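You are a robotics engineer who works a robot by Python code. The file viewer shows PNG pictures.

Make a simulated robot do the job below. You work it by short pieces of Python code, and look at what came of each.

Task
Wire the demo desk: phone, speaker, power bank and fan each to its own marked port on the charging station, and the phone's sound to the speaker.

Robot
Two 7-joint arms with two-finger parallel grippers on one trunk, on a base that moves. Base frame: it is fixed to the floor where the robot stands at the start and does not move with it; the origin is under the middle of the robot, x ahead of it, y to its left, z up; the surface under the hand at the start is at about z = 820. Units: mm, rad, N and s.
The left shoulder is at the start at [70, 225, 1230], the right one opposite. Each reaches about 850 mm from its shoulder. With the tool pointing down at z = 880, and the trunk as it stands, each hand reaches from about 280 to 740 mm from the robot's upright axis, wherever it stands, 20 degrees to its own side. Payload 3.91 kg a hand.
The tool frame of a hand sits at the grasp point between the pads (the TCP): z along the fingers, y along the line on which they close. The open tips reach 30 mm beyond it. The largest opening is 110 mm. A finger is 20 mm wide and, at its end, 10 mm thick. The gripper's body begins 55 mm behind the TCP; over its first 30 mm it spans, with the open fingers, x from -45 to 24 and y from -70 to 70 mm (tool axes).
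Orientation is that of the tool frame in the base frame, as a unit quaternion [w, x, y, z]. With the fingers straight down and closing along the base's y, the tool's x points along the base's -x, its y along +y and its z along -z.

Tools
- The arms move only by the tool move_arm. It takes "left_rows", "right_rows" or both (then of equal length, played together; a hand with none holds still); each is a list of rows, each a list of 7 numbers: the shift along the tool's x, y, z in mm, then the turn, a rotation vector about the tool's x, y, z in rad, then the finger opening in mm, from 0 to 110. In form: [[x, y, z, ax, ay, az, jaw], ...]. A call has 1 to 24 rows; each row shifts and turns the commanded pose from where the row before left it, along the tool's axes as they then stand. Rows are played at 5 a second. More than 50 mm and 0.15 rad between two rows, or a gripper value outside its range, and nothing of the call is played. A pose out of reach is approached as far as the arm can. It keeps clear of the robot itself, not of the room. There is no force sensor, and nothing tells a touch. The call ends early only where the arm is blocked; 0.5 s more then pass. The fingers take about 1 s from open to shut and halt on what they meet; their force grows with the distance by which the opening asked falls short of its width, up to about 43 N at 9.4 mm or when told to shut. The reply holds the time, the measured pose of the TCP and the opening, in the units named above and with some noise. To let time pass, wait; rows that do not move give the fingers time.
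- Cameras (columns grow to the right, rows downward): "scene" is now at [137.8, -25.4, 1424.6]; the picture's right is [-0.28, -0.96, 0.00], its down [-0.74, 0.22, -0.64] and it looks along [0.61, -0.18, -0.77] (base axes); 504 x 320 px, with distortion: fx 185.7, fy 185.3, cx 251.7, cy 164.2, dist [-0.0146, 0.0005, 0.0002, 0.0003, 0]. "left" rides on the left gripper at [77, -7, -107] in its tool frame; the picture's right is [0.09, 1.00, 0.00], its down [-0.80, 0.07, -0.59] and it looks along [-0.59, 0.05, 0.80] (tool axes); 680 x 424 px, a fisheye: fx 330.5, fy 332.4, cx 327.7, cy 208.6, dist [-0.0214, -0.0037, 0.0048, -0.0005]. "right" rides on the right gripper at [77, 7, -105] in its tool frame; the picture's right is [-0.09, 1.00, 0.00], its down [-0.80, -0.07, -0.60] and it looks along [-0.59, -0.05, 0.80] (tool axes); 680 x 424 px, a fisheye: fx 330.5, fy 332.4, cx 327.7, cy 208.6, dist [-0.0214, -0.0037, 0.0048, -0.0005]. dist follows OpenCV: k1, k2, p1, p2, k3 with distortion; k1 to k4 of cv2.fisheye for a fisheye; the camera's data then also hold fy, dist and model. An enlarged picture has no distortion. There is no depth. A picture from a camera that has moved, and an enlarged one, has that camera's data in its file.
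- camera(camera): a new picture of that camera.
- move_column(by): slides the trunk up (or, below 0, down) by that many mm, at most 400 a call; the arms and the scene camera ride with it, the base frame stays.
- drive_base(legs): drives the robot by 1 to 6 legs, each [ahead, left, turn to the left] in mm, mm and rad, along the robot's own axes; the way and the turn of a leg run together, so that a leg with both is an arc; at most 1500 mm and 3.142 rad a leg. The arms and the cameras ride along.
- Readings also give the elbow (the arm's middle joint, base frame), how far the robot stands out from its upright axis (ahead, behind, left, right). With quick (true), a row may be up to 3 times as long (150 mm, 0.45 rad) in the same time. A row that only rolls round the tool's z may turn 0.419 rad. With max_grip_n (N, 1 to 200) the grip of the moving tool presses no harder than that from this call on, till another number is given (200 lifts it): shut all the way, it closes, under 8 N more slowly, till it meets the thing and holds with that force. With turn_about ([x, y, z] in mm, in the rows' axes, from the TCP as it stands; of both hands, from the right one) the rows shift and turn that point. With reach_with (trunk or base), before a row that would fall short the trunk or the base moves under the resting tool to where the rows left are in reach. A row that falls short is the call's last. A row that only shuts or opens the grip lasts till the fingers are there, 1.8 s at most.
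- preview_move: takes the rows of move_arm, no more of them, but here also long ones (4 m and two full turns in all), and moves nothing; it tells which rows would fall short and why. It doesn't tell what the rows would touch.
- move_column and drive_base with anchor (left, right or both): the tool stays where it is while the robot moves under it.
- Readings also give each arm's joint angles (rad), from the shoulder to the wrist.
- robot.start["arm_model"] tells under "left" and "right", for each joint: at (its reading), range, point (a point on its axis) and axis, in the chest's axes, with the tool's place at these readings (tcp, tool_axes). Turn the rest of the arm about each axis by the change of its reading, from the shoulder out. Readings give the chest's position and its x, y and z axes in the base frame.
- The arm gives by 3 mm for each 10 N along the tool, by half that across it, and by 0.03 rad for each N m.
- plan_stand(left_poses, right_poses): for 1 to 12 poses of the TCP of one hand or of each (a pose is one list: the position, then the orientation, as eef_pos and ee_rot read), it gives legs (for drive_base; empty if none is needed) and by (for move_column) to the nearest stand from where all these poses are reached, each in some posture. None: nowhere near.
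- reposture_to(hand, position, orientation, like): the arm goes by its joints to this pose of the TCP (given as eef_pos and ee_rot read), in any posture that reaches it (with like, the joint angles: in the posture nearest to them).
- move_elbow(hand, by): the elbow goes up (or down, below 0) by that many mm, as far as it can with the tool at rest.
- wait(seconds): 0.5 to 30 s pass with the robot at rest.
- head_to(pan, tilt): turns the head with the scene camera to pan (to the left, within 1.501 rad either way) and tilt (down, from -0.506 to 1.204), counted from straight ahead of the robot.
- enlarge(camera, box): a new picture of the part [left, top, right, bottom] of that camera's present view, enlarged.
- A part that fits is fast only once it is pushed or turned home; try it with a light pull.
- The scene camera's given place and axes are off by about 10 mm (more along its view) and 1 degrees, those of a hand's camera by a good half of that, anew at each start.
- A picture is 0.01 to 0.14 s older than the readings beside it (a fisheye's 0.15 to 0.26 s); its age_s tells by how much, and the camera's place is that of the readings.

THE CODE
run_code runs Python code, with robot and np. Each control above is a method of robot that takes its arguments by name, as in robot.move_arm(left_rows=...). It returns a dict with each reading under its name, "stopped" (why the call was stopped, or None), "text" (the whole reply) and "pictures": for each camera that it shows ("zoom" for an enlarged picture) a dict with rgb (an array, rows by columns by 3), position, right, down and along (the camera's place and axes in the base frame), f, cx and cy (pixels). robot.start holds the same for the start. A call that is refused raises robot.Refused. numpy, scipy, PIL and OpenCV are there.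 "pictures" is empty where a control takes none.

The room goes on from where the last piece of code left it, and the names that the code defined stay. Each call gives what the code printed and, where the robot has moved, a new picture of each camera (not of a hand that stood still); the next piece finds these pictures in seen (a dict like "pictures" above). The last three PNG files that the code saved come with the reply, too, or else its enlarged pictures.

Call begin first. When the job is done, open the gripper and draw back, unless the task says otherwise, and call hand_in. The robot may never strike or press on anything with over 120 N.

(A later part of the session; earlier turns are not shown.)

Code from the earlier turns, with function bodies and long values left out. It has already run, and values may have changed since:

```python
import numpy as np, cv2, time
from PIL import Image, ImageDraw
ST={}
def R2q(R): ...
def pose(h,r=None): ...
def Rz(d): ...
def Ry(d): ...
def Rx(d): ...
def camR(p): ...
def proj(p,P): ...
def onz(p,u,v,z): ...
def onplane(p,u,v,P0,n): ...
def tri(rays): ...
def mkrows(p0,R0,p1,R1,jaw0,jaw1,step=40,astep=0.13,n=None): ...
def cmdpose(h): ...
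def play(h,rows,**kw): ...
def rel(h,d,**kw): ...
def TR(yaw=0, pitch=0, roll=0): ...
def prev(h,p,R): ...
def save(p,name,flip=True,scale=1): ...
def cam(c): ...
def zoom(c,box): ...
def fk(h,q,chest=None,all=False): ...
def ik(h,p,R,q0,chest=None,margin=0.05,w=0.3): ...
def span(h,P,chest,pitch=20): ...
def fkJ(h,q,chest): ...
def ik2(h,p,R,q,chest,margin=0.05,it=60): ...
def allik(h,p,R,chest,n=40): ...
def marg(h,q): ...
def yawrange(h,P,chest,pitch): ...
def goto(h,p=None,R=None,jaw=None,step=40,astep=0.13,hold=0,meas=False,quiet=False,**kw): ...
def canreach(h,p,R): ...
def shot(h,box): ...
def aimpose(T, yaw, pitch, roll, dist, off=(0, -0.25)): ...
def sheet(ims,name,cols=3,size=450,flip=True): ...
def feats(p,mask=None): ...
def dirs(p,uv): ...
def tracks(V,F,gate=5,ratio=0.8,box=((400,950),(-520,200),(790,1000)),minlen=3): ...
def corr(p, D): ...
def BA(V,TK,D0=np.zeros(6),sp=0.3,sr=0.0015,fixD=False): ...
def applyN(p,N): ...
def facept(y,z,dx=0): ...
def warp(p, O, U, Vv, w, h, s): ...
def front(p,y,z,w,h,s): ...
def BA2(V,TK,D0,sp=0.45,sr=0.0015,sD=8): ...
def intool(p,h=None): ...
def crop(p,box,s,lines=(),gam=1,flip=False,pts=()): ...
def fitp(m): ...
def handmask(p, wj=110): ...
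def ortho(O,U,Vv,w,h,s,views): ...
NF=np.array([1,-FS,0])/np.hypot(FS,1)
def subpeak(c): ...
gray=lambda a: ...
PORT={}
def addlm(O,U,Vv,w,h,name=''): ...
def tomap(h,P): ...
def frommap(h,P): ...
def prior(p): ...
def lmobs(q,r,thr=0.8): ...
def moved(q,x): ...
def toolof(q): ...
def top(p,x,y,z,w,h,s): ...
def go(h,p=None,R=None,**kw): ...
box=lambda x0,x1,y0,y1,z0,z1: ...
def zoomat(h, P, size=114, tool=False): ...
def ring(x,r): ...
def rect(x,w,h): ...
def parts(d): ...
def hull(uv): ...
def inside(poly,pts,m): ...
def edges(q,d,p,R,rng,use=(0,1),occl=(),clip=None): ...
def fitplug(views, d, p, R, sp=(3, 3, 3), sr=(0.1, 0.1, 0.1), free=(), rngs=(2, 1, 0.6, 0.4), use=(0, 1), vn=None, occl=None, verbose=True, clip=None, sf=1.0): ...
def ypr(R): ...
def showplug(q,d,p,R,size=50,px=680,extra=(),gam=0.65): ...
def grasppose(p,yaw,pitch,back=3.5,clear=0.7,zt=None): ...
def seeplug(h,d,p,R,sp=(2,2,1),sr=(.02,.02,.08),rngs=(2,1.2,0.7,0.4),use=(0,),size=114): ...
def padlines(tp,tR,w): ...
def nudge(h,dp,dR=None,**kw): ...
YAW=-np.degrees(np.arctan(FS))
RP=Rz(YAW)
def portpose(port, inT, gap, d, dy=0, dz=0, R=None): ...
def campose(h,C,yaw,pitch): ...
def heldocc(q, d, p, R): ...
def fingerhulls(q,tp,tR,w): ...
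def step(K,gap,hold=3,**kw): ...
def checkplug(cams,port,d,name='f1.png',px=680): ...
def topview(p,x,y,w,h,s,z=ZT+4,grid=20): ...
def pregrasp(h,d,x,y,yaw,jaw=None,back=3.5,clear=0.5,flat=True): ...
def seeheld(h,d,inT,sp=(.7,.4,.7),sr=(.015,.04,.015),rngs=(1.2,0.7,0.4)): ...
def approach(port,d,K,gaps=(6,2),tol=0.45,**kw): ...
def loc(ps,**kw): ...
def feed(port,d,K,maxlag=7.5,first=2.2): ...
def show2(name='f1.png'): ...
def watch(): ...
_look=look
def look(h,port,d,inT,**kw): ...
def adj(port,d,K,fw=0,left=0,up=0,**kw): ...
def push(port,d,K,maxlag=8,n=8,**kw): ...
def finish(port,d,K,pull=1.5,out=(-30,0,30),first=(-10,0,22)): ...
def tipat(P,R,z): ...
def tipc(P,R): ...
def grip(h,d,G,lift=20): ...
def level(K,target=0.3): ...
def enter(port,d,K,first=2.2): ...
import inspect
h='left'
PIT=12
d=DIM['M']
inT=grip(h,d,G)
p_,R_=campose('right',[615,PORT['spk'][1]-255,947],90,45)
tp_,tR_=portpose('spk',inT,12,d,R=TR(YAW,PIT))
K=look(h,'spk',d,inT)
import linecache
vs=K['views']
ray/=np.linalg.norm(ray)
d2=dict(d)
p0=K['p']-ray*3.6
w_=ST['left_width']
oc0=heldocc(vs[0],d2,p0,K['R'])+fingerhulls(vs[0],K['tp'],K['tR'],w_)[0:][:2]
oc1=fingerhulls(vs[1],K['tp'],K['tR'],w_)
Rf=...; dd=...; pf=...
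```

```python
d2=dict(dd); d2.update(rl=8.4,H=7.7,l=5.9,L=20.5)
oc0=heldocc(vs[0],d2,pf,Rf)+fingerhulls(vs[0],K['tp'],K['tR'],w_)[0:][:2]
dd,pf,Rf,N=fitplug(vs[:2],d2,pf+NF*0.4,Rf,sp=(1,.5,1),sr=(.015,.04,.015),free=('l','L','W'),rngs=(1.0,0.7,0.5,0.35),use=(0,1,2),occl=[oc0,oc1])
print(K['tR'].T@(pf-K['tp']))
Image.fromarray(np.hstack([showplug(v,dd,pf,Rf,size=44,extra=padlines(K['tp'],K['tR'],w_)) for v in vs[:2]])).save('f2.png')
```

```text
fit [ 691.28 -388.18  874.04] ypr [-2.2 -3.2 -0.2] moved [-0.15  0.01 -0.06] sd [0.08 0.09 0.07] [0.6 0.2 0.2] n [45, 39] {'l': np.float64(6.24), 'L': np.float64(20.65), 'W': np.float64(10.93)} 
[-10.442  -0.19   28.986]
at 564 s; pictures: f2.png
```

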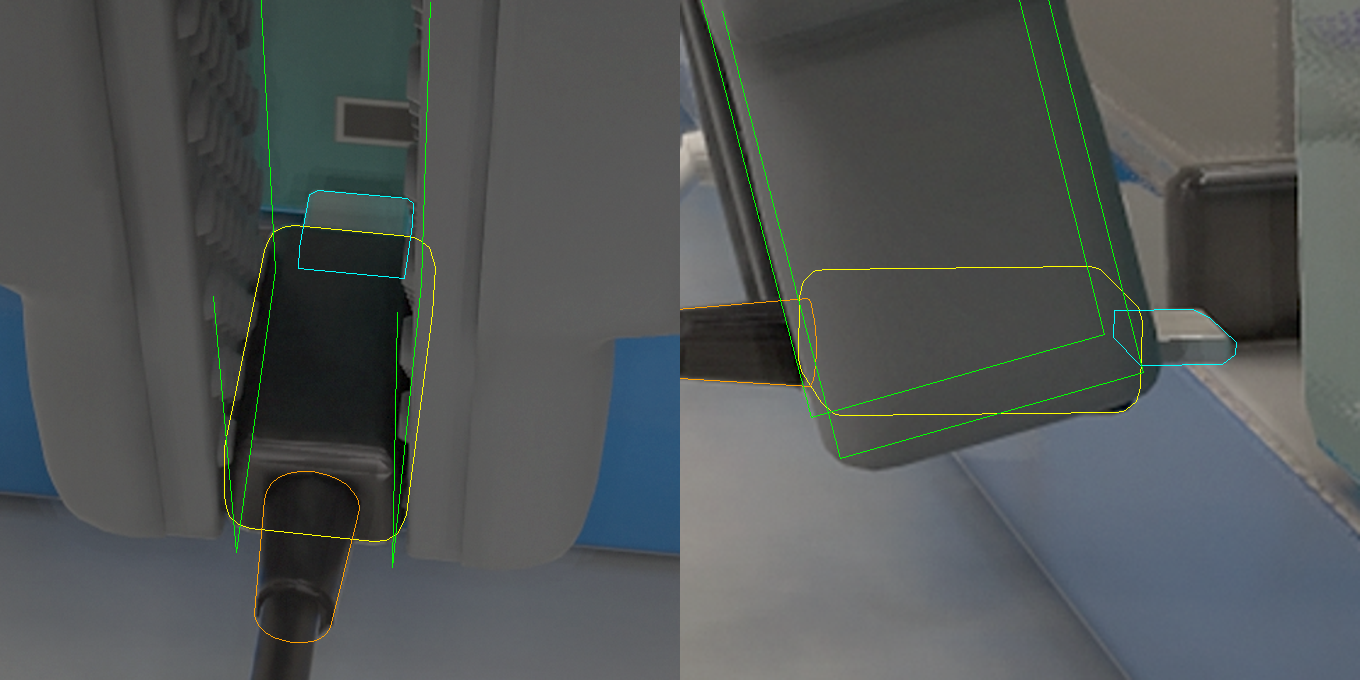

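```python
d.update(L=20.6,W=10.9,H=7.7,l=6.2,rl=8.4)
inT=(K['tR'].T@(pf-K['tp']),K['tR'].T@Rf)
K=look(h,'spk',d,inT)
level(K); K=look(h,'spk',d,K['inT'])
K=approach('spk',d,K,tol=0.5); print(K['err'])
```

```text
Traceback (most recent call last):
  File "code129", line 3, in <module>
    K=look(h,'spk',d,inT)
  File "code83", line 5, in look
    return _look(h,port,d,inT,**kw)
  File "code58", line 4, in loc
    kw.setdefault('verbose',False); return _loc(ps,**kw)
                                           ~~~~^^^^^^^^^
TypeError: 'numpy.ndarray' object is not callable
at 564 s; pictures: 1233_zoom.png, 1234_zoom.png, 1235_zoom.png
```

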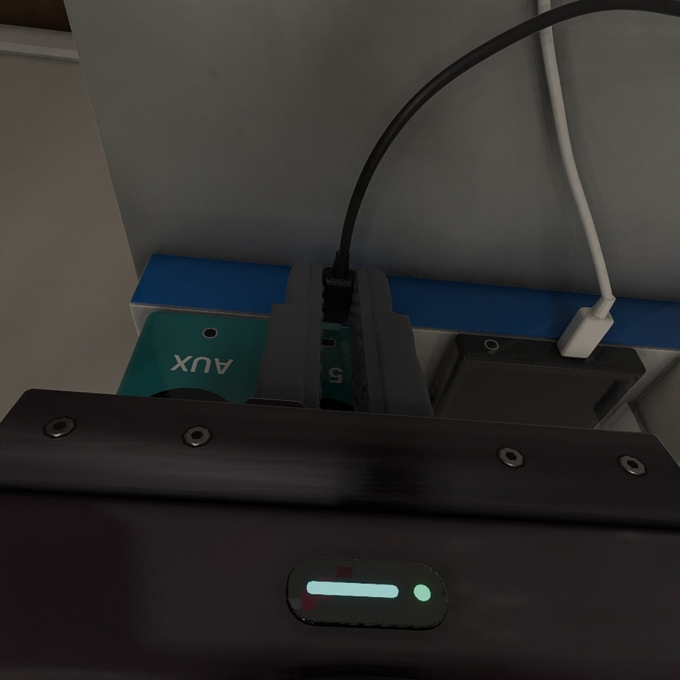

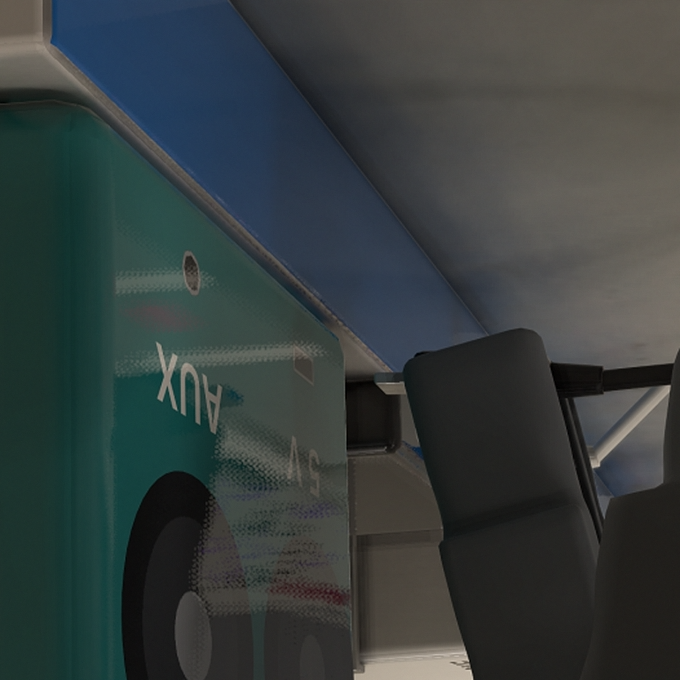

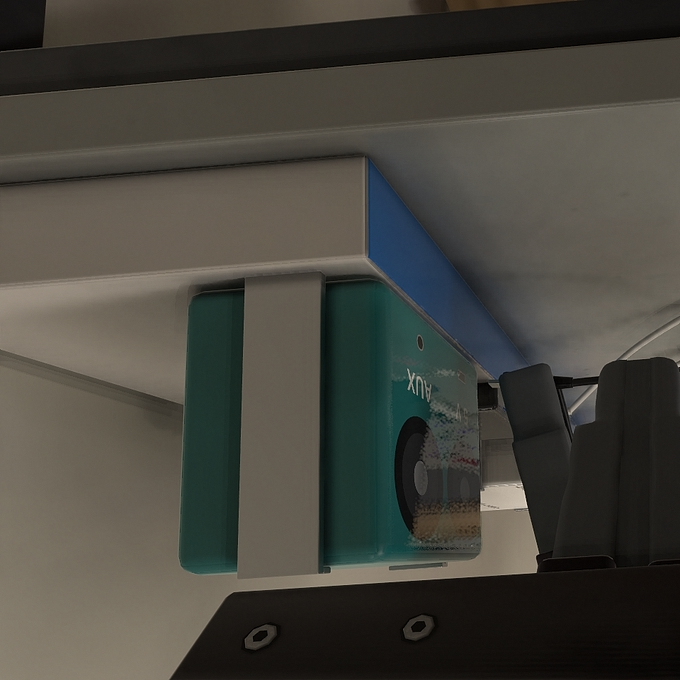

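```python
import dis,types,gc
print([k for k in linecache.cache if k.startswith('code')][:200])
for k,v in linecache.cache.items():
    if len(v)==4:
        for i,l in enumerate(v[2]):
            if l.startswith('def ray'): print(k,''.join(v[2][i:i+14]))
def names(c):
    s=set(c.co_names)
    for x in c.co_consts:
        if isinstance(x,types.CodeType): s|=names(x)
    return s
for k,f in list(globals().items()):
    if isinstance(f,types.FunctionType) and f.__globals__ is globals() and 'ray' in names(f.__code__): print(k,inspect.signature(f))
print([o for o in gc.get_objects() if isinstance(o,types.FunctionType) and o.__name__=='ray'])
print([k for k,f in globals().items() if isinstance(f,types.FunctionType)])
```

```text
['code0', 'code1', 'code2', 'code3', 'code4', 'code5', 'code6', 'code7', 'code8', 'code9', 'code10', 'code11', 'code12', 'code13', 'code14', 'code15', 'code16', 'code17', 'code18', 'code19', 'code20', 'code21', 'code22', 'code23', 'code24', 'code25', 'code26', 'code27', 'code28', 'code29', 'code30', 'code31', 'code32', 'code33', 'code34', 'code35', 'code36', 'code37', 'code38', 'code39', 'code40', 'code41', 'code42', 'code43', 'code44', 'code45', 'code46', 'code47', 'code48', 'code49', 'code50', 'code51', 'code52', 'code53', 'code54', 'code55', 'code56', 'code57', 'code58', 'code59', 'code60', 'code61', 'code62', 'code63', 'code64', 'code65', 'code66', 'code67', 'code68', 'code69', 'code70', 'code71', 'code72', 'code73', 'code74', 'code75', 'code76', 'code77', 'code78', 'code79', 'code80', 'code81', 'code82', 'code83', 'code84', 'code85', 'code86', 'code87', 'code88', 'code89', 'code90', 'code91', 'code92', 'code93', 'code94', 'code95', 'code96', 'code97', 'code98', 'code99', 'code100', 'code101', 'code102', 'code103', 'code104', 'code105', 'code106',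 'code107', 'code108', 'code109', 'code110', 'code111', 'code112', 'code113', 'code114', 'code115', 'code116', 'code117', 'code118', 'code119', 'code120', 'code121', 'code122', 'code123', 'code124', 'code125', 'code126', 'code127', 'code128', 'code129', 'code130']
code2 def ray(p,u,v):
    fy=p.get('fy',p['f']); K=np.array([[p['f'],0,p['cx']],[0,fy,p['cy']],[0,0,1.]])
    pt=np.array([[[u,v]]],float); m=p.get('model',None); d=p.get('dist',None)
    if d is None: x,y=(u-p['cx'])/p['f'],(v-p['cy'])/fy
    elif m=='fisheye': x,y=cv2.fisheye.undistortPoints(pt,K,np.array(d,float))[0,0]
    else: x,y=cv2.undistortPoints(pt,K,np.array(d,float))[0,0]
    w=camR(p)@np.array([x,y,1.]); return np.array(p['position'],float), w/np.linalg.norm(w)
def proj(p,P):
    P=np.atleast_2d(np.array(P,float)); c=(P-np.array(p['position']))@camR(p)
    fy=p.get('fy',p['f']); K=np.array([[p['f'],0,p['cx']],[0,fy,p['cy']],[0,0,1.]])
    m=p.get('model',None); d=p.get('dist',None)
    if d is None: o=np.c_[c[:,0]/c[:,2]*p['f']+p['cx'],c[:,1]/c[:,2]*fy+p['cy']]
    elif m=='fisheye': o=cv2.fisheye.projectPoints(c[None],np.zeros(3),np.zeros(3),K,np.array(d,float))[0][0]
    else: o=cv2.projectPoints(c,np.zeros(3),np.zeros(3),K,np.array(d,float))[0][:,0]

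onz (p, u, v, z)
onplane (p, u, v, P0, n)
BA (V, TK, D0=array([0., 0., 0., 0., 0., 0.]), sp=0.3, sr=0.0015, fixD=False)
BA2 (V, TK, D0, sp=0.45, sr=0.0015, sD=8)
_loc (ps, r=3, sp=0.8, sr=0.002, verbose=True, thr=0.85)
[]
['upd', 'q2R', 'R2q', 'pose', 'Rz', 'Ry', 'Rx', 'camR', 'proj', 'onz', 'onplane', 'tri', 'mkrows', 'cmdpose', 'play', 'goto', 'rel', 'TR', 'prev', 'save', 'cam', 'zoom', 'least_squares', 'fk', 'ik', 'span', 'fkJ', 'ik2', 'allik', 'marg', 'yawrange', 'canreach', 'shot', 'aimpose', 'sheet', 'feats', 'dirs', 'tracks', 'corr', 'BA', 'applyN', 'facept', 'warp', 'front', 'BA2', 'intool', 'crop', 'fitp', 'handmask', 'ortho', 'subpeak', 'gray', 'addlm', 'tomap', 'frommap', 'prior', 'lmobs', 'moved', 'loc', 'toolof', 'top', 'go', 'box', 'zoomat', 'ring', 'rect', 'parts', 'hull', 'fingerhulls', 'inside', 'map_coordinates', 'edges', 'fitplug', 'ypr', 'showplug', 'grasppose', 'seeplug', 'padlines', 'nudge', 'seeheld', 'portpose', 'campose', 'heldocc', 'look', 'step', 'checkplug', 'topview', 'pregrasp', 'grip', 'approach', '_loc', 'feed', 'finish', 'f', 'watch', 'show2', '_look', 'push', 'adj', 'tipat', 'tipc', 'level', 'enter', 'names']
at 564 s; pictures: none, as the robot has not moved
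```

```python
def ray(p,u,v):
    fy=p.get('fy',p['f']); K=np.array([[p['f'],0,p['cx']],[0,fy,p['cy']],[0,0,1.]])
    pt=np.array([[[u,v]]],float); m=p.get('model',None); d=p.get('dist',None)
    if d is None: x,y=(u-p['cx'])/p['f'],(v-p['cy'])/fy
    elif m=='fisheye': x,y=cv2.fisheye.undistortPoints(pt,K,np.array(d,float))[0,0]
    else: x,y=cv2.undistortPoints(pt,K,np.array(d,float))[0,0]
    w=camR(p)@np.array([x,y,1.]); return np.array(p['position'],float), w/np.linalg.norm(w)
def src(n):
    c=globals()[n].__code__; L=linecache.cache[c.co_filename][2]; L=''.join(l if l.endswith('\n') else l+'\n' for l in L).split('\n'); i=c.co_firstlineno-1; j=i+1
    while j<len(L) and L[j].startswith(' '): j+=1
    print('\n'.join(L[i:j]))
for n in ['_look','fitplug','parts','grasppose','seeplug','step','tipat','tipc','nudge','watch','show2']: src(n)
K=look(h,'spk',d,inT)
```

```text
Traceback (most recent call last):
  File "code131", line 12, in <module>
    for n in ['_look','fitplug','parts','grasppose','seeplug','step','tipat','tipc','nudge','watch','show2']: src(n)
                                                                                                              ~~~^^^
  File "code131", line 9, in src
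    c=globals()[n].__code__; L=linecache.cache[c.co_filename][2]; L=''.join(l if l.endswith('\n') else l+'\n' for l in L).split('\n'); i=c.co_firstlineno-1; j=i+1
                               ~~~~~~~~~~~~~~~^^^^^^^^^^^^^^^
KeyError: '<string>'
at 564 s; pictures: none, as the robot has not moved
```

```python
def src(n):
    out=None
    for c in range(200):
        v=linecache.cache.get('code%d'%c)
        if not v or len(v)<4: continue
        L=[l.rstrip('\n') for l in v[2]]
        for i,l in enumerate(L):
            if l.startswith('def '+n+'(') and not (n=='look' and c>=83):
                j=i+1
                while j<len(L) and L[j].startswith(' '): j+=1
                out=(c,'\n'.join(L[i:j]))
    print(n,*(out or ['?']))
for n in ['look','fitplug','parts','grasppose','seeplug','step','tipat','tipc','nudge','watch','show2']: src(n)
K=look(h,'spk',d,inT)
```

```text
look 45 def look(h,port,d,inT,side=True,big=300,sp=(.8,.5,.8),sr=(.015,.04,.015),rngs=(1.5,0.8,0.5,0.35),use=(0,1,2),wide=True,name='f1.png',clip=None):
    o='right' if h=='left' else 'left'
    zs=[zoomat(h,inT[0]+inT[1][:,0]*2,tool=True)]
    if wide: zs.append(shot(h,[330-big/2,30,330+big/2,30+big]))
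    qs=loc(zs,sp=1.2,sr=0.003); q=qs[0]; tp,tR=toolof(q); p,R=tp+tR@inT[0],tR@inT[1]; w=ST[h+'_width']
    views=[q]; occl=[heldocc(q,d,p,R)+fingerhulls(q,tp,tR,w)[0 if h=='left' else 2:][:2]]; vn=[1e-3]
    if side:
        s=loc([zoomat(o,PORT[port]-NF*10)],sp=2,sr=0.003,r=4)[0]; views.append(s); vn.append(0.1)
        fh=fingerhulls(s,tp,tR,w); occl.append(fh[:2] if (s['position']-tp)@tR[:,1]<0 else fh[2:])
    _,pp,RR,N=fitplug(views,d,p,R,sp=sp,sr=sr,rngs=rngs,use=use,occl=occl,vn=vn,clip=clip,verbose=False)
    tip=pp+RR[:,0]*d['l']; e=tip-PORT[port]; err=np.array([e@NF,-e@UF,e[2]])
    new=(tR.T@(pp-tp),tR.T@RR)
    print('tip-port (in,left,up)',err.round(2),'plug ypr',(ypr(RR)-[YAW,0,0]).round(1),'in tool',new[0].round(2),ypr(TR(0,PIT)@new[1]).round(1),'tcp-read',(tp-pose(h)[0]).round(1))
    if d.get('round'): hole=ring(0,d['w']/2+0.65); hole=np.vstack([hole,hole[:1]])
    else: hole=rect(0,d['w']+1.3,d['h']+1.3)[[0,1,3,2,0]]
    ex=[(hole@RP.T+PORT[port],(255,0,0))]
    if name: Image.fromarray(np.hstack([showplug(v,d,pp+N[i],RR,size=56,extra=ex) for i,v in enumerate(views)])).save(name)
    return dict(err=err,inT=new,p=pp,R=RR,tp=tp,tR=tR,views=views)
fitplug 39 def fitplug(views,d,p,R,sp=(3,3,3),sr=(0.1,0.1,0.1),free=(),rngs=(2,1,0.6,0.4),use=(0,1),vn=None,occl=None,verbose=True,clip=None,sf=1.0):
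    # sp, sr: prior widths along the plug's own axes; vn: how far each view may be shifted (mm)
    d=dict(d); p=np.array(p,float); nv=len(views); vn=np.array(vn if vn is not None else [1e-3]*nv,float); x=np.zeros(6+len(free)+3*nv)
    def un(x):
        dd=dict(d)
        for i,k in enumerate(free): dd[k]=d.get(k,1.3)+x[6+i]
        return dd,p+R@x[:3],R@Rot.from_rotvec(x[3:6]).as_matrix(),x[6+len(free):].reshape(nv,3)
    for rg in rngs:
        dd,pp,RR,N=un(x); E=[edges(q,dd,pp+N[i],RR,rg,use,occl[i] if occl else (),clip) for i,q in enumerate(views)]
        def res(x):
            dd,pp,RR,N=un(x); PP=parts(dd); ofs=np.r_[0,np.cumsum([len(a) for a in PP])]; A=np.vstack(PP)@RR.T+pp; o=[]
            for i,(q,e) in enumerate(zip(views,E)):
                if not len(e): continue
                uv=proj(q,A+N[i]); b=ofs[e[:,0].astype(int)]; u=uv[b+e[:,1].astype(int)]*(1-e[:,3:4])+uv[b+e[:,2].astype(int)]*e[:,3:4]
                r=((u-e[:,6:8])*e[:,4:6]).sum(1)/e[:,9]; s=rg*0.25
                o.append(np.sign(r)*np.sqrt(np.log1p((r/s)**2))*s/np.hypot(0.12,1/e[:,9])*np.sqrt(e[:,8]))
            return np.r_[np.concatenate(o),x[:3]/np.array(sp),x[3:6]/np.array(sr),x[6:6+len(free)]/sf,(N/vn[:,None]).ravel()]
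        s=least_squares(res,x,x_scale=np.r_[1,1,1,.05,.05,.05,np.ones(len(x)-6)],max_nfev=30); x=s.x
    dd,pp,RR,N=un(x); sd=np.sqrt(np.diag(np.linalg.inv(s.jac.T@s.jac)))
    if verbose: print('fit',pp.round(2),'ypr',ypr(RR).round(1),'moved',x[:3].round(2),'sd',sd[:3].round(2),np.degrees(sd[3:6]).round(1),'n',[len(e) for e in E],{k:round(dd[k],2) for k in free},N.round(2).tolist() if vn.max()>0.01 else '')
    return dd,pp,RR,N
parts 39 def parts(d):
    L,W,H,r=d['L'],d['W'],d['H'],d.get('r',1.3); c=d.get('c',0.4); cl=d.get('cl',1.2)
    if d.get('round'):
        body=np.vstack([ring(-r+r*np.sin(a),W/2-r+r*np.cos(a)) for a in np.linspace(0,np.pi/2,4)]+[ring(-L+r-r*np.sin(a),W/2-r+r*np.cos(a)) for a in np.linspace(0,np.pi/2,4)])
        tg=np.vstack([ring(0,d['w']/2),ring(d['l']-cl,d['w']/2),ring(d['l'],d['w']/2-c)])
    else:
        body=np.vstack([s*(np.array([L,W,H])/2-r+r*_s) for s in _sg])-[L/2,0,0]
        tg=np.vstack([rect(0,d['w'],d['h']),rect(d['l']-cl,d['w'],d['h']),rect(d['l'],d['w']-2*c,d['h']-2*c)])
    return [body,tg,np.vstack([ring(-L,d.get('r0',2.8)),ring(-L-d.get('rl',8),d.get('r1',2.2))])]
grasppose 42 def grasppose(p,yaw,pitch,back=3.5,clear=0.7,zt=None):
    t=np.radians(pitch); ax=Rz(yaw)[:,0]; P=np.array(p,float)-ax*(back+30*np.sin(t)+10*np.cos(t))
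    P[2]=(ZT if zt is None else zt)+clear+30*np.cos(t)+10*np.sin(t); return P,TR(yaw,pitch)
seeplug 42 def seeplug(h,d,p,R,sp=(2,2,1),sr=(.02,.02,.08),rngs=(2,1.2,0.7,0.4),use=(0,),size=114):
    z=zoomat(h,np.array(p)-R[:,0]*8,size); q=prior(z); tp,tR=toolof(q)
    _,pp,RR,_=fitplug([q],d,p,R,sp=sp,sr=sr,rngs=rngs,use=use,occl=[fingerhulls(q,tp,tR,ST[h+'_width'])])
    return q,pp,RR,tp,tR
step 46 def step(K,gap,hold=3,**kw):
    e=K['err']; dp=NF*(-gap-e[0])+UF*e[1]-np.array([0,0,e[2]]); print('step',dp.round(2)); return nudge(h,dp,hold=hold,**kw)
tipat 91 def tipat(P,R,z): 
    P=np.array(P,float)-R[:,2]*30; P[2]=z+30*abs(R[2,2])+10*abs(R[2,0]); return P
tipc 93 def tipc(P,R): return np.array(P,float)-R[:,2]*30
nudge 42 def nudge(h,dp,dR=None,**kw):
    p0,R0=cmdpose(h); return go(h,p0+dp,R0 if dR is None else dR@R0,**kw)
watch 78 def watch(): return zoomat('right',[640,-140,840],size=114),zoom('scene',[165,140,245,220])
show2 73 def show2(name='f1.png'):
    za,zb=watch(); Image.fromarray(np.hstack([za['rgb'][::-1,::-1],cv2.resize(zb['rgb'],(1071,680),interpolation=cv2.INTER_CUBIC)])).save(name)
tip-port (in,left,up) [-11.48   2.06   3.78] plug ypr [-0.9 -3.1  0. ] in tool [-10.46  -0.15  28.95] [-0.7 -3.   0.4] tcp-read [ 1.1 -0.6  0.9]
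at 564 s; pictures: f1.png
```

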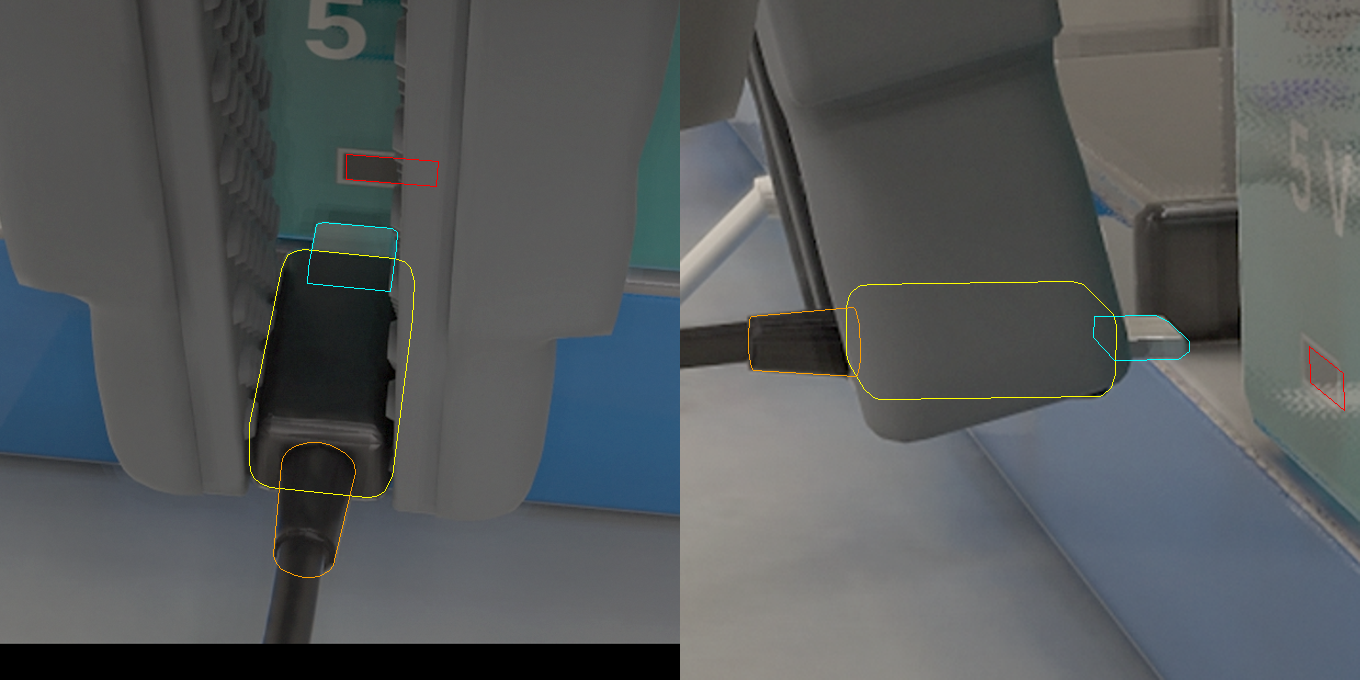

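```python
level(K); PIT=15; K=look(h,'spk',d,K['inT'])
K=approach('spk',d,K,tol=0.45); print(K['err'])
```

```text
tip-port (in,left,up) [-11.64   2.57   3.33] plug ypr [0.2 0.  0.3] in tool [-10.66  -0.11  29.18] [-0.6 -0.3  0.7] tcp-read [1.9 0.9 0.8]
step [ 5.58 -2.69 -3.33]
tip-port (in,left,up) [-6.88 -1.   -0.99] plug ypr [0.3 0.6 0.7] in tool [-10.61  -0.06  29.2 ] [-0.6  0.   0.8] tcp-read [1.1 0.6 0.2]
step [4.9  0.89 0.99]
tip-port (in,left,up) [-2.33  0.7   0.15] plug ypr [0.3 0.5 0.5] in tool [-10.4   -0.1   28.86] [-0.5  0.   0.7] tcp-read [ 1.3  0.6 -0.3]
step [ 0.32 -0.71 -0.15]
tip-port (in,left,up) [-2.18 -0.7  -0.05] plug ypr [0.3 1.1 0.4] in tool [-9.98 -0.13 28.12] [-0.6  0.6  0.5] tcp-read [1.6 0.3 0.2]
step [0.2  0.69 0.05]
tip-port (in,left,up) [-1.61 -0.    0.67] plug ypr [0.4 0.9 0.2] in tool [-10.31  -0.1   28.56] [-0.4  0.4  0.4] tcp-read [1.  0.4 0.7]
step [ 0.    0.   -0.67]
tip-port (in,left,up) [-0.79 -0.03  0.62] plug ypr [0.4 1.  0.3] in tool [-10.36  -0.08  28.65] [-0.5  0.6  0.4] tcp-read [ 0.8 -0.6  1. ]
step [-0.51  0.04 -0.62]
tip-port (in,left,up) [-0.75 -0.03  0.51] plug ypr [0.5 1.  0.2] in tool [-10.39  -0.07  28.69] [-0.4  0.5  0.3] tcp-read [ 0.9 -0.6  1. ]
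[-0.754 -0.034  0.513]
at 571 s; pictures: scene, left, f1.png
```

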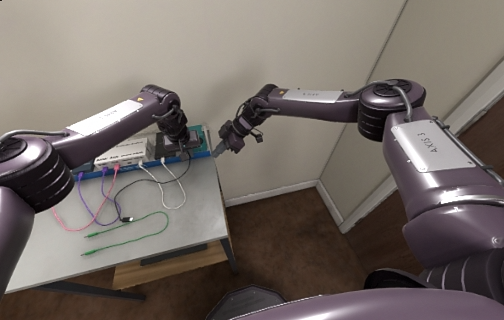

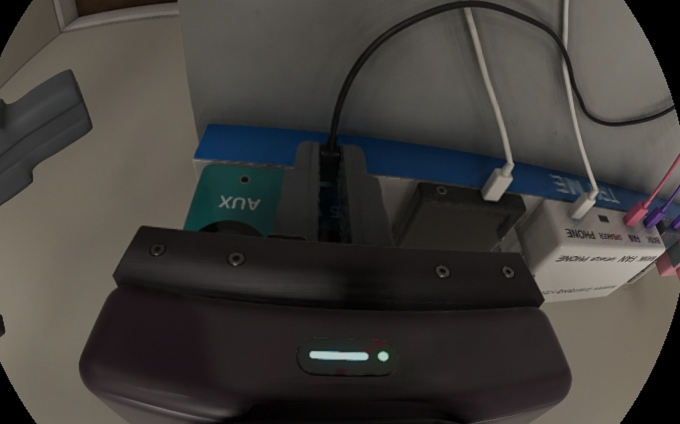

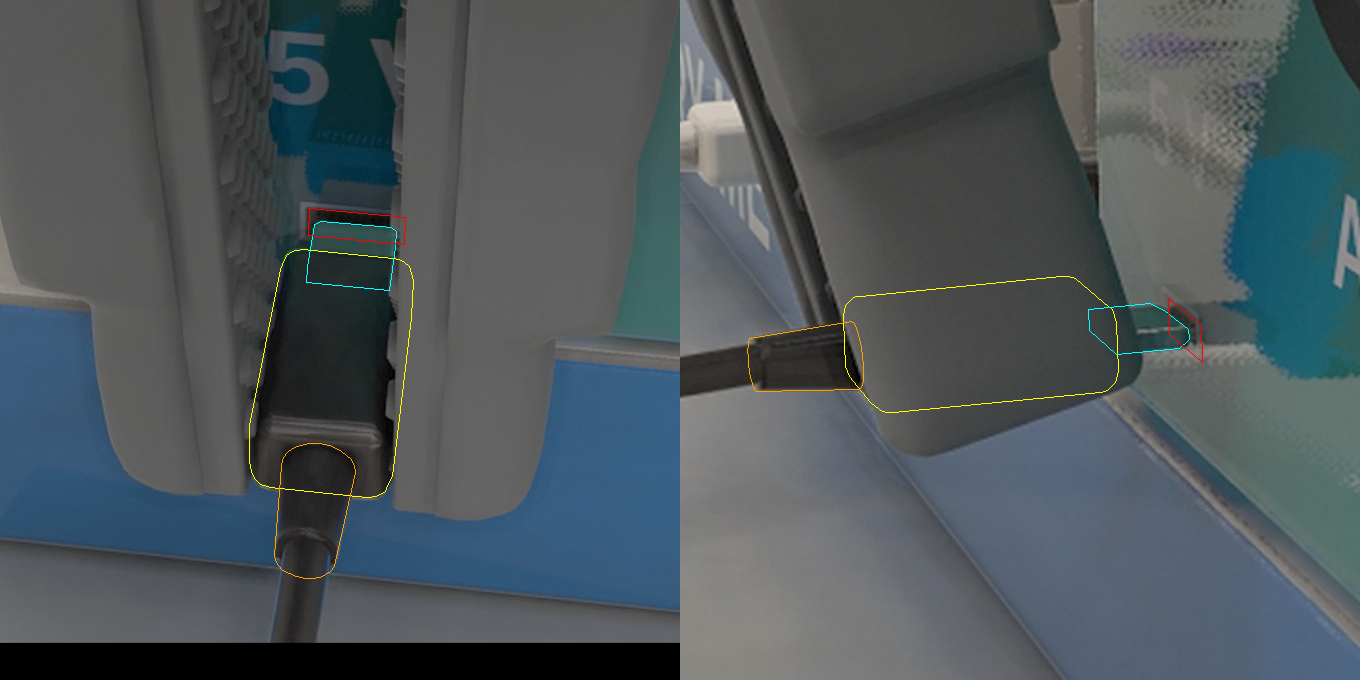

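```python
K['lag']=0
K=adj('spk',d,K,fw=2.8,up=0.7)
```

```text
left at [ 683.8 -390.9  895.1] err [-0.531  1.127  1.279] rot err [-0.07 -0.04  0.02] w 9.5 t 572.0
tip-port (in,left,up) [0.1  0.07 0.54] plug ypr [ 0.3  0.7 -0.1] in tool [-10.31  -0.07  28.66] [-0.4  0.3  0.1] tcp-read [1.5 0.7 0.2]
  lag 1.94
at 572 s; pictures: scene, f1.png
```

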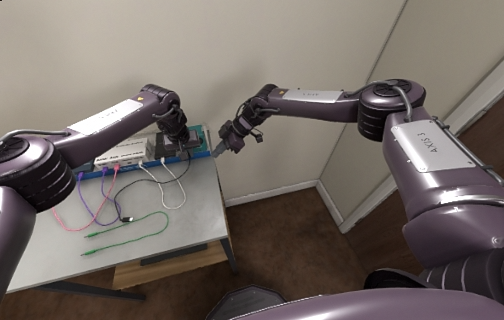

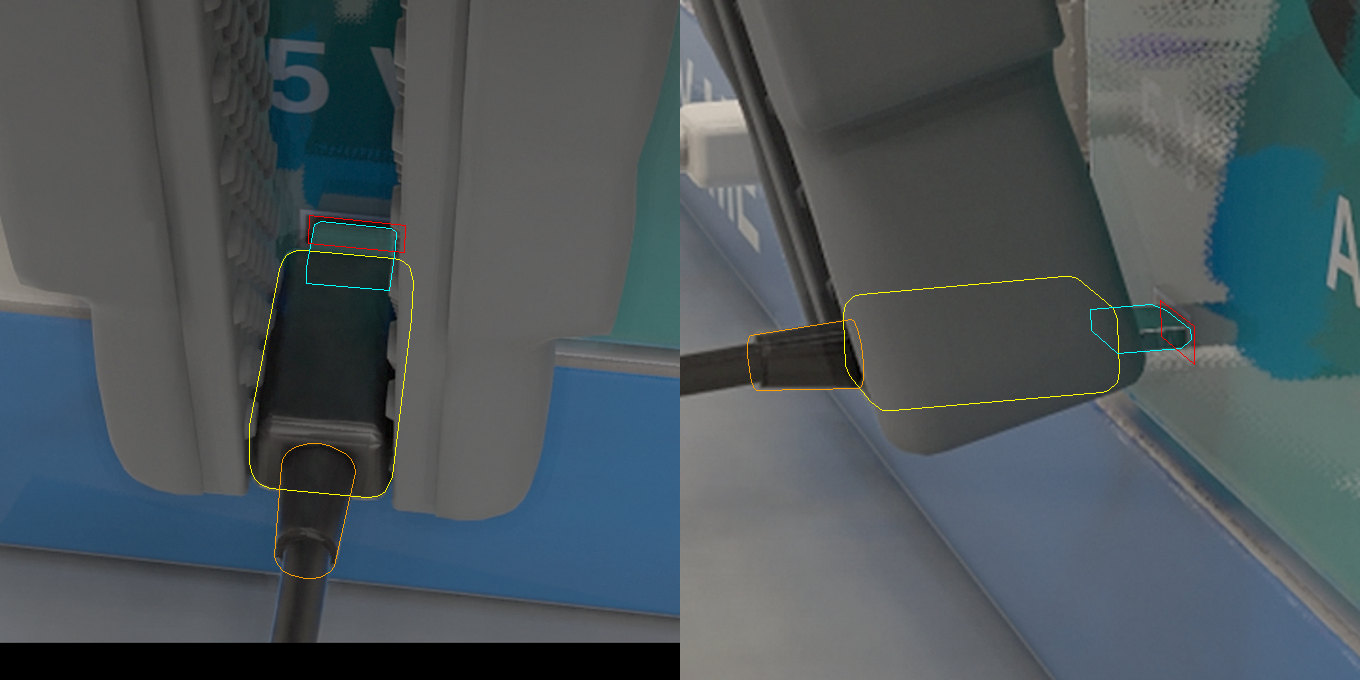

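```python
K=adj('spk',d,K,fw=1.5,up=-0.2)
```

```text
left at [ 684.3 -389.9  895.2] err [-1.531  2.161  1.579] rot err [ 0.06  0.08 -0.08] w 9.5 t 572.9
tip-port (in,left,up) [ 0.74 -0.09  0.62] plug ypr [ 0.4  0.4 -0.1] in tool [-10.22  -0.1   28.53] [-0.5  0.2 -0. ] tcp-read [ 1.8 -0.6  0.2]
  lag 2.81
at 573 s; pictures: scene, f1.png
```

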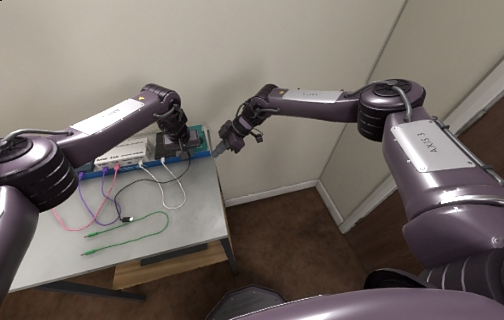

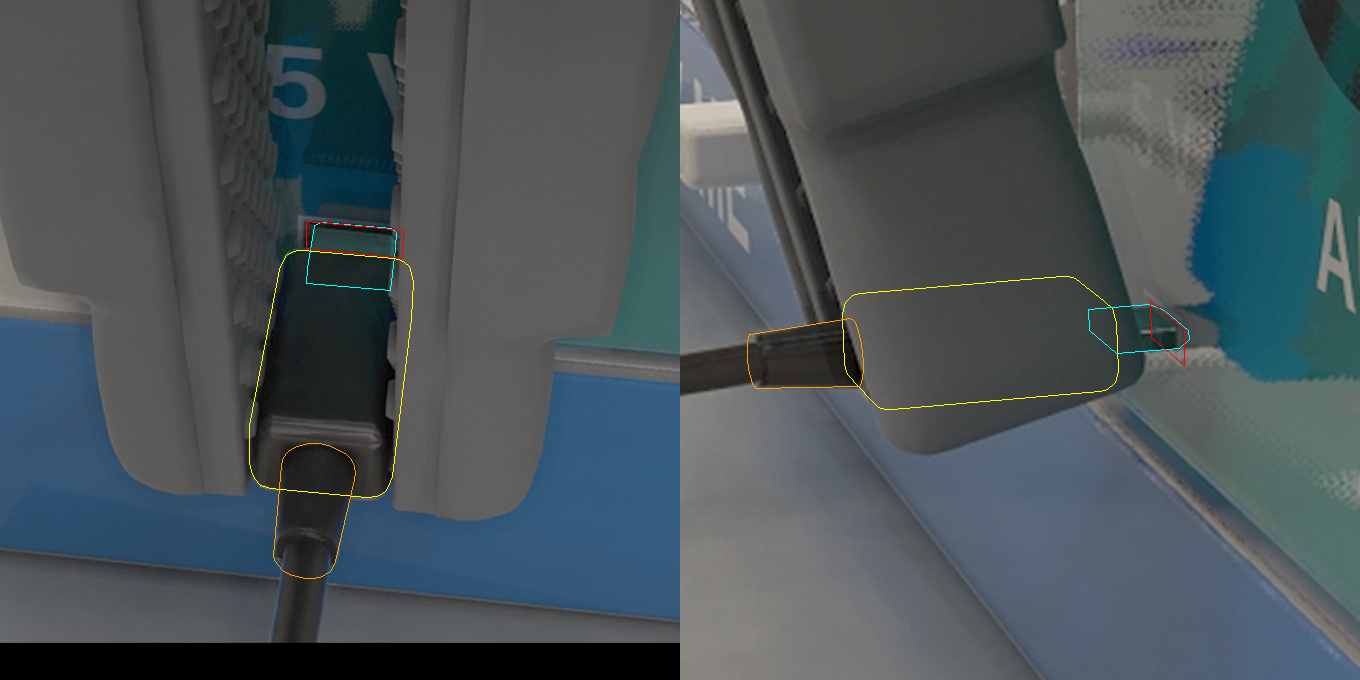

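```python
K['comp']=0.7
K=push('spk',d,K,maxlag=7,n=3)
```

```text
tip-port (in,left,up) [ 1.65 -0.11  0.58] plug ypr [ 0.4  0.2 -0. ] in tool [-10.28  -0.09  28.6 ] [-0.4  0.3 -0. ] tcp-read [ 0.4 -0.6  0.3]
  lag 4.9 arm err [-2.1  2.2  1.1]
tip-port (in,left,up) [ 3.05 -0.23  1.4 ] plug ypr [0.2 1.3 0. ] in tool [-10.83  -0.17  28.06] [-0.6  1.8  0.1] tcp-read [1.1 0.1 0.7]
  lag 6.49 arm err [-4.6  1.6  0.4]
tip-port (in,left,up) [ 5.52 -0.24  1.61] plug ypr [-0.   2.  -0.1] in tool [-10.06  -0.23  27.67] [-0.7  2.3 -0. ] tcp-read [ 1.4  0.3 -0.1]
  lag 7.03 arm err [-4.7  1.5  1.1]
at 576 s; pictures: scene, left, f1.png
```

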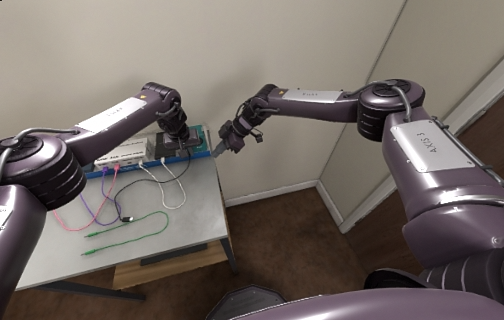

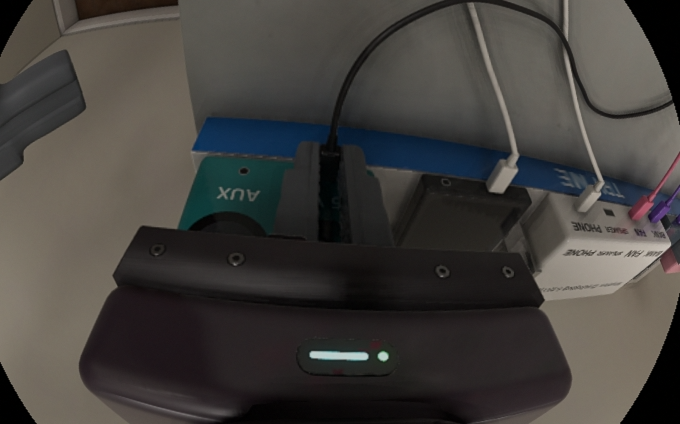

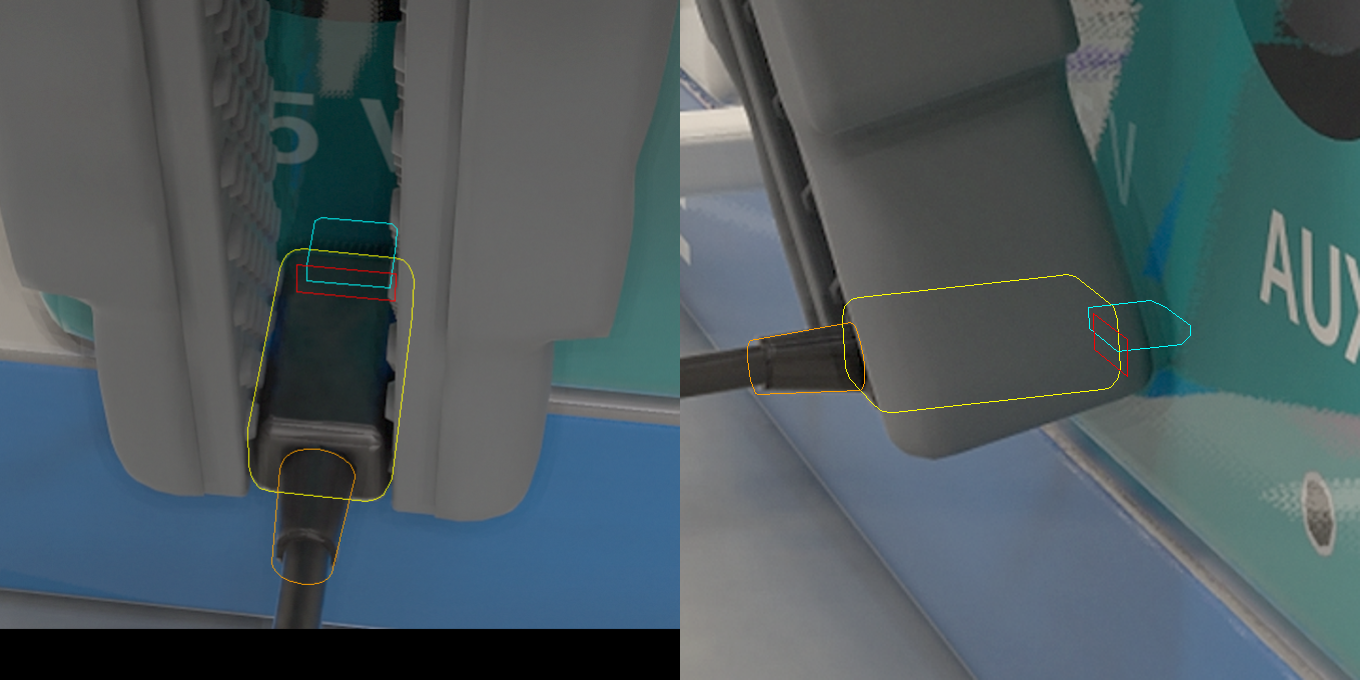

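```python
nudge(h,-NF*(K['lag']-1.5)-[0,0,K['comp']-0.7],step=2,hold=2)
go(h,jaw=22,hold=3); GP=cmdpose(h)
nudge(h,[-4,0,0],step=2,hold=0,quiet=True); nudge(h,[-8,0,20],step=10,hold=2)
vs=checkplug([h,'right'],'spk',d)
```

```text
left at [ 689.8 -390.9  895.3] err [0.501 1.238 1.679] rot err [-0.04 -0.15 -0.21] w 9.5 t 577.3
left at [ 692.3 -390.5  893.2] err [ 3.001  1.638 -0.421] rot err [ 0.08  0.08 -0.19] w 21.9 t 578.7
left at [ 680.  -389.8  913.2] err [ 2.701  2.338 -0.421] rot err [ 0.06 -0.04 -0.08] w 22.0 t 580.5
spk body front to face (in,left,up) [-0.42  0.31  0.42] ypr [0.6 0.8 2.6]
at 581 s; pictures: scene, left, f1.png
```

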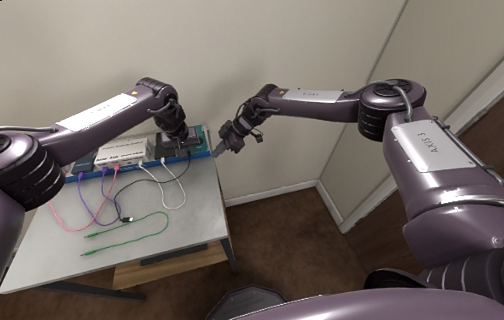

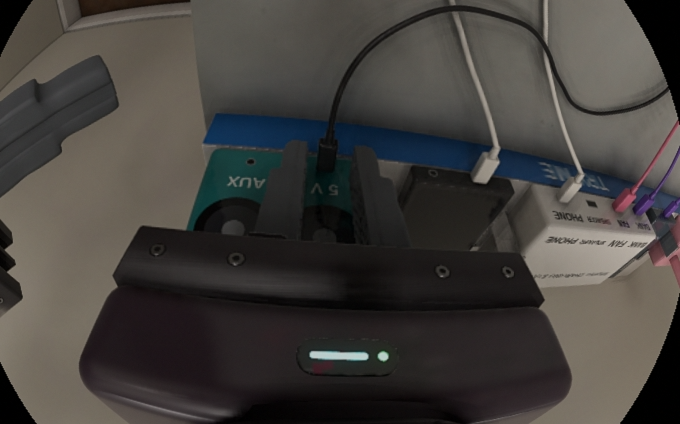

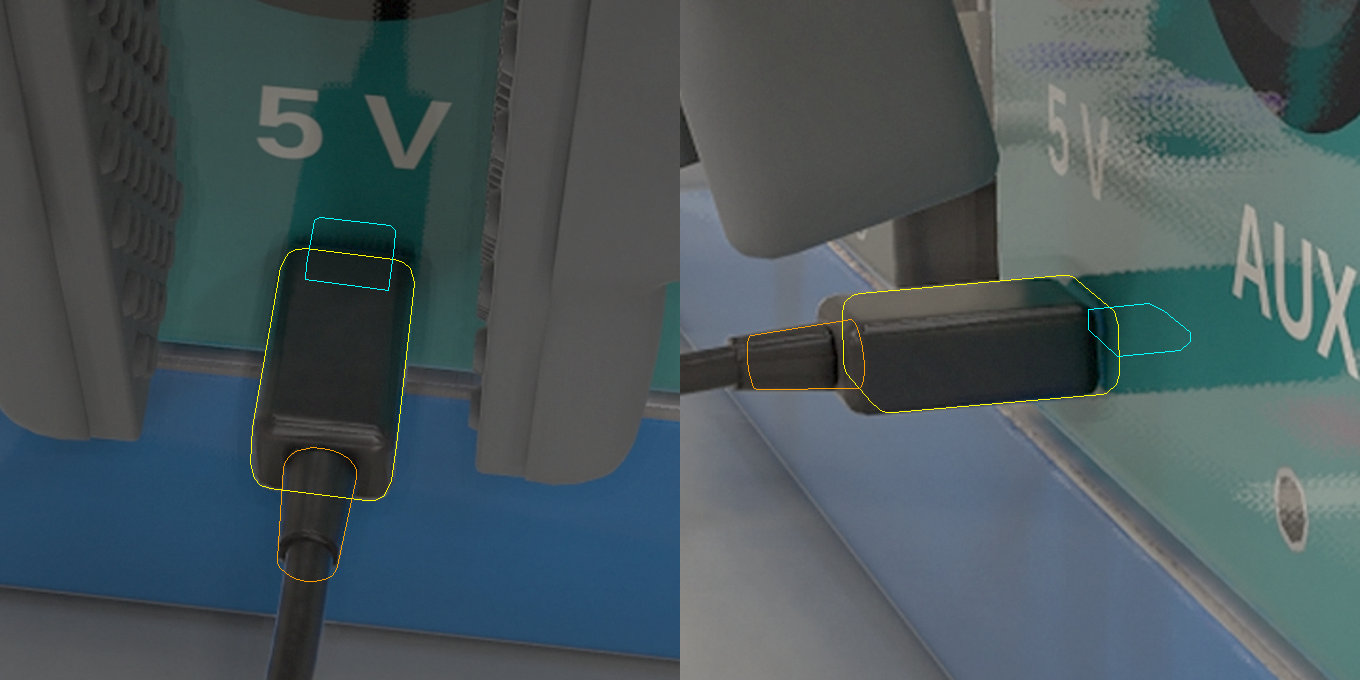

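```python
d3=dict(d); d3.update(L=21.6)
dd,pf,Rf,N=fitplug(vs,d3,PORT['spk']-NF*0.8+[0,0,0.4],RP,sp=(1.5,.4,.4),sr=(.02,.03,.02),free=('L','rl','H','W'),rngs=(1.0,0.7,0.4),use=(0,2))
print((pf-PORT['spk'])@NF)
Image.fromarray(np.hstack([showplug(vs[1],dd,pf,Rf,size=36,gam=0.45),showplug(vs[1],dd,pf+[0,0,100],Rf,size=36,gam=0.45)*0+np.array(Image.fromarray((255*(zoomat('right',PORT['spk']-NF*8,size=57)['rgb'][::-1,::-1]/255.)**0.5).astype(np.uint8)).resize((680,680)))])).save('f1.png')
```

```text
fit [ 708.34 -390.6   870.43] ypr [-1.7  1.   1. ] moved [0.22 0.08 0.07] sd [0.1  0.06 0.06] [0.7 0.3 0.3] n [83, 86] {'L': np.float64(20.43), 'rl': np.float64(8.69), 'H': np.float64(8.05), 'W': np.float64(10.6)} 
-0.5774443839970868
at 581 s; pictures: f1.png
```

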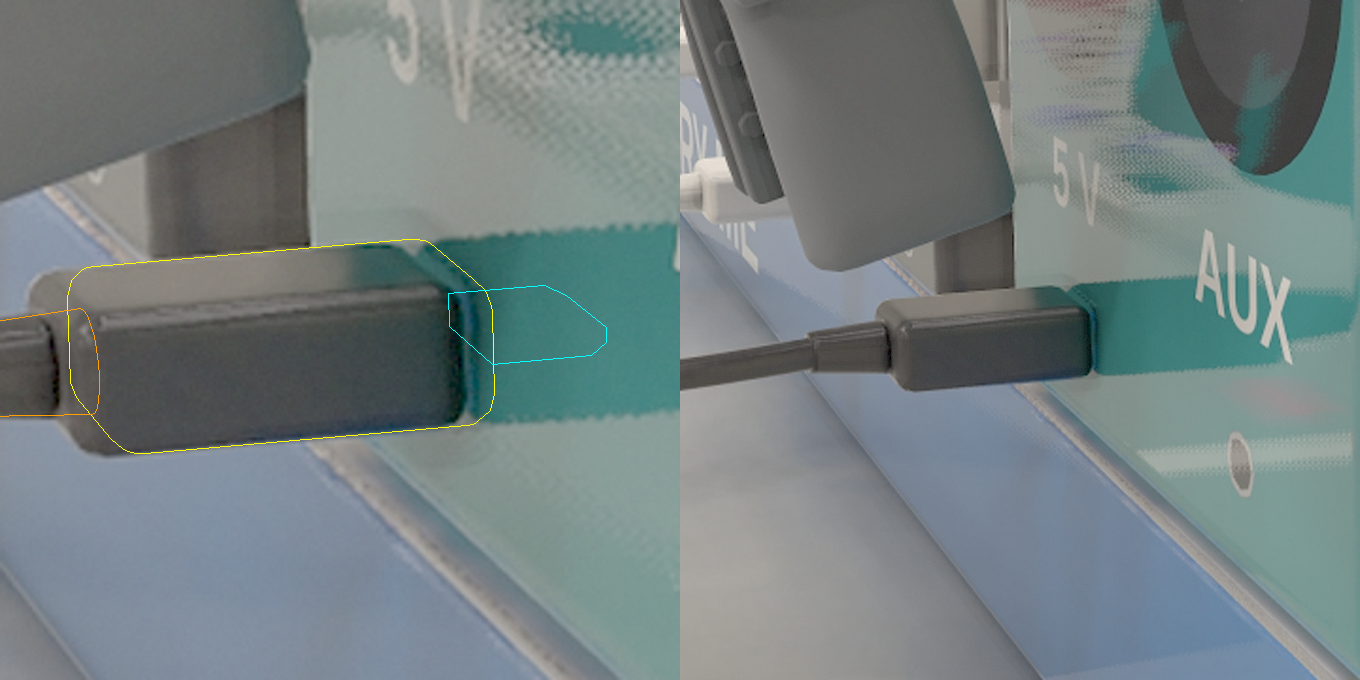

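```python
PIT=12
inT=(np.array([-14.0,0.1,31.0]),TR(0,PIT).T)
tp_,tR_=portpose('spk',inT,-d['l']+0.8,d,dz=0.4,dy=0.2,R=TR(YAW,PIT)); print(tp_)
off=np.array([2.7,2.0,0.2])
go(h,tp_-off+[0,0,10],tR_,step=8,hold=1); go(h,tp_-off,tR_,step=5,hold=2)
def seetool(h,big=360):
    zs=[zoomat(h,[-12,0,31],tool=True),shot(h,[330-big/2,30,330+big/2,30+big])]
    q=loc(zs,sp=1.2,sr=0.003)[0]; return (q,)+tuple(toolof(q))
q,tp,tR=seetool(h); print('to go',(tp_-tp).round(2))
s=loc([zoomat('right',PORT['spk']-NF*10),zoomat('right',PORT['spk']-NF*10,size=260)],sp=2,sr=0.003,r=4)[0]
Image.fromarray(np.hstack([showplug(v,d,PORT['spk']-NF*0.8+[0,0.2,0.4],RP,size=56,extra=padlines(tp,tR,22)) for v in (q,s)])).save('f1.png')
```

```text
[ 687.986 -390.13   897.77 ]
left at [ 685.8 -390.3  909.6] err [0.514 1.83  2.03 ] rot err [0.01 0.07 0.13] w 22.0 t 582.0
left at [ 685.6 -389.6  897.3] err [ 0.314  2.53  -0.27 ] rot err [0.01 0.07 0.13] w 22.0 t 582.9
to go [ 1.29 -0.37 -1.  ]
at 583 s; pictures: scene, left, f1.png
```

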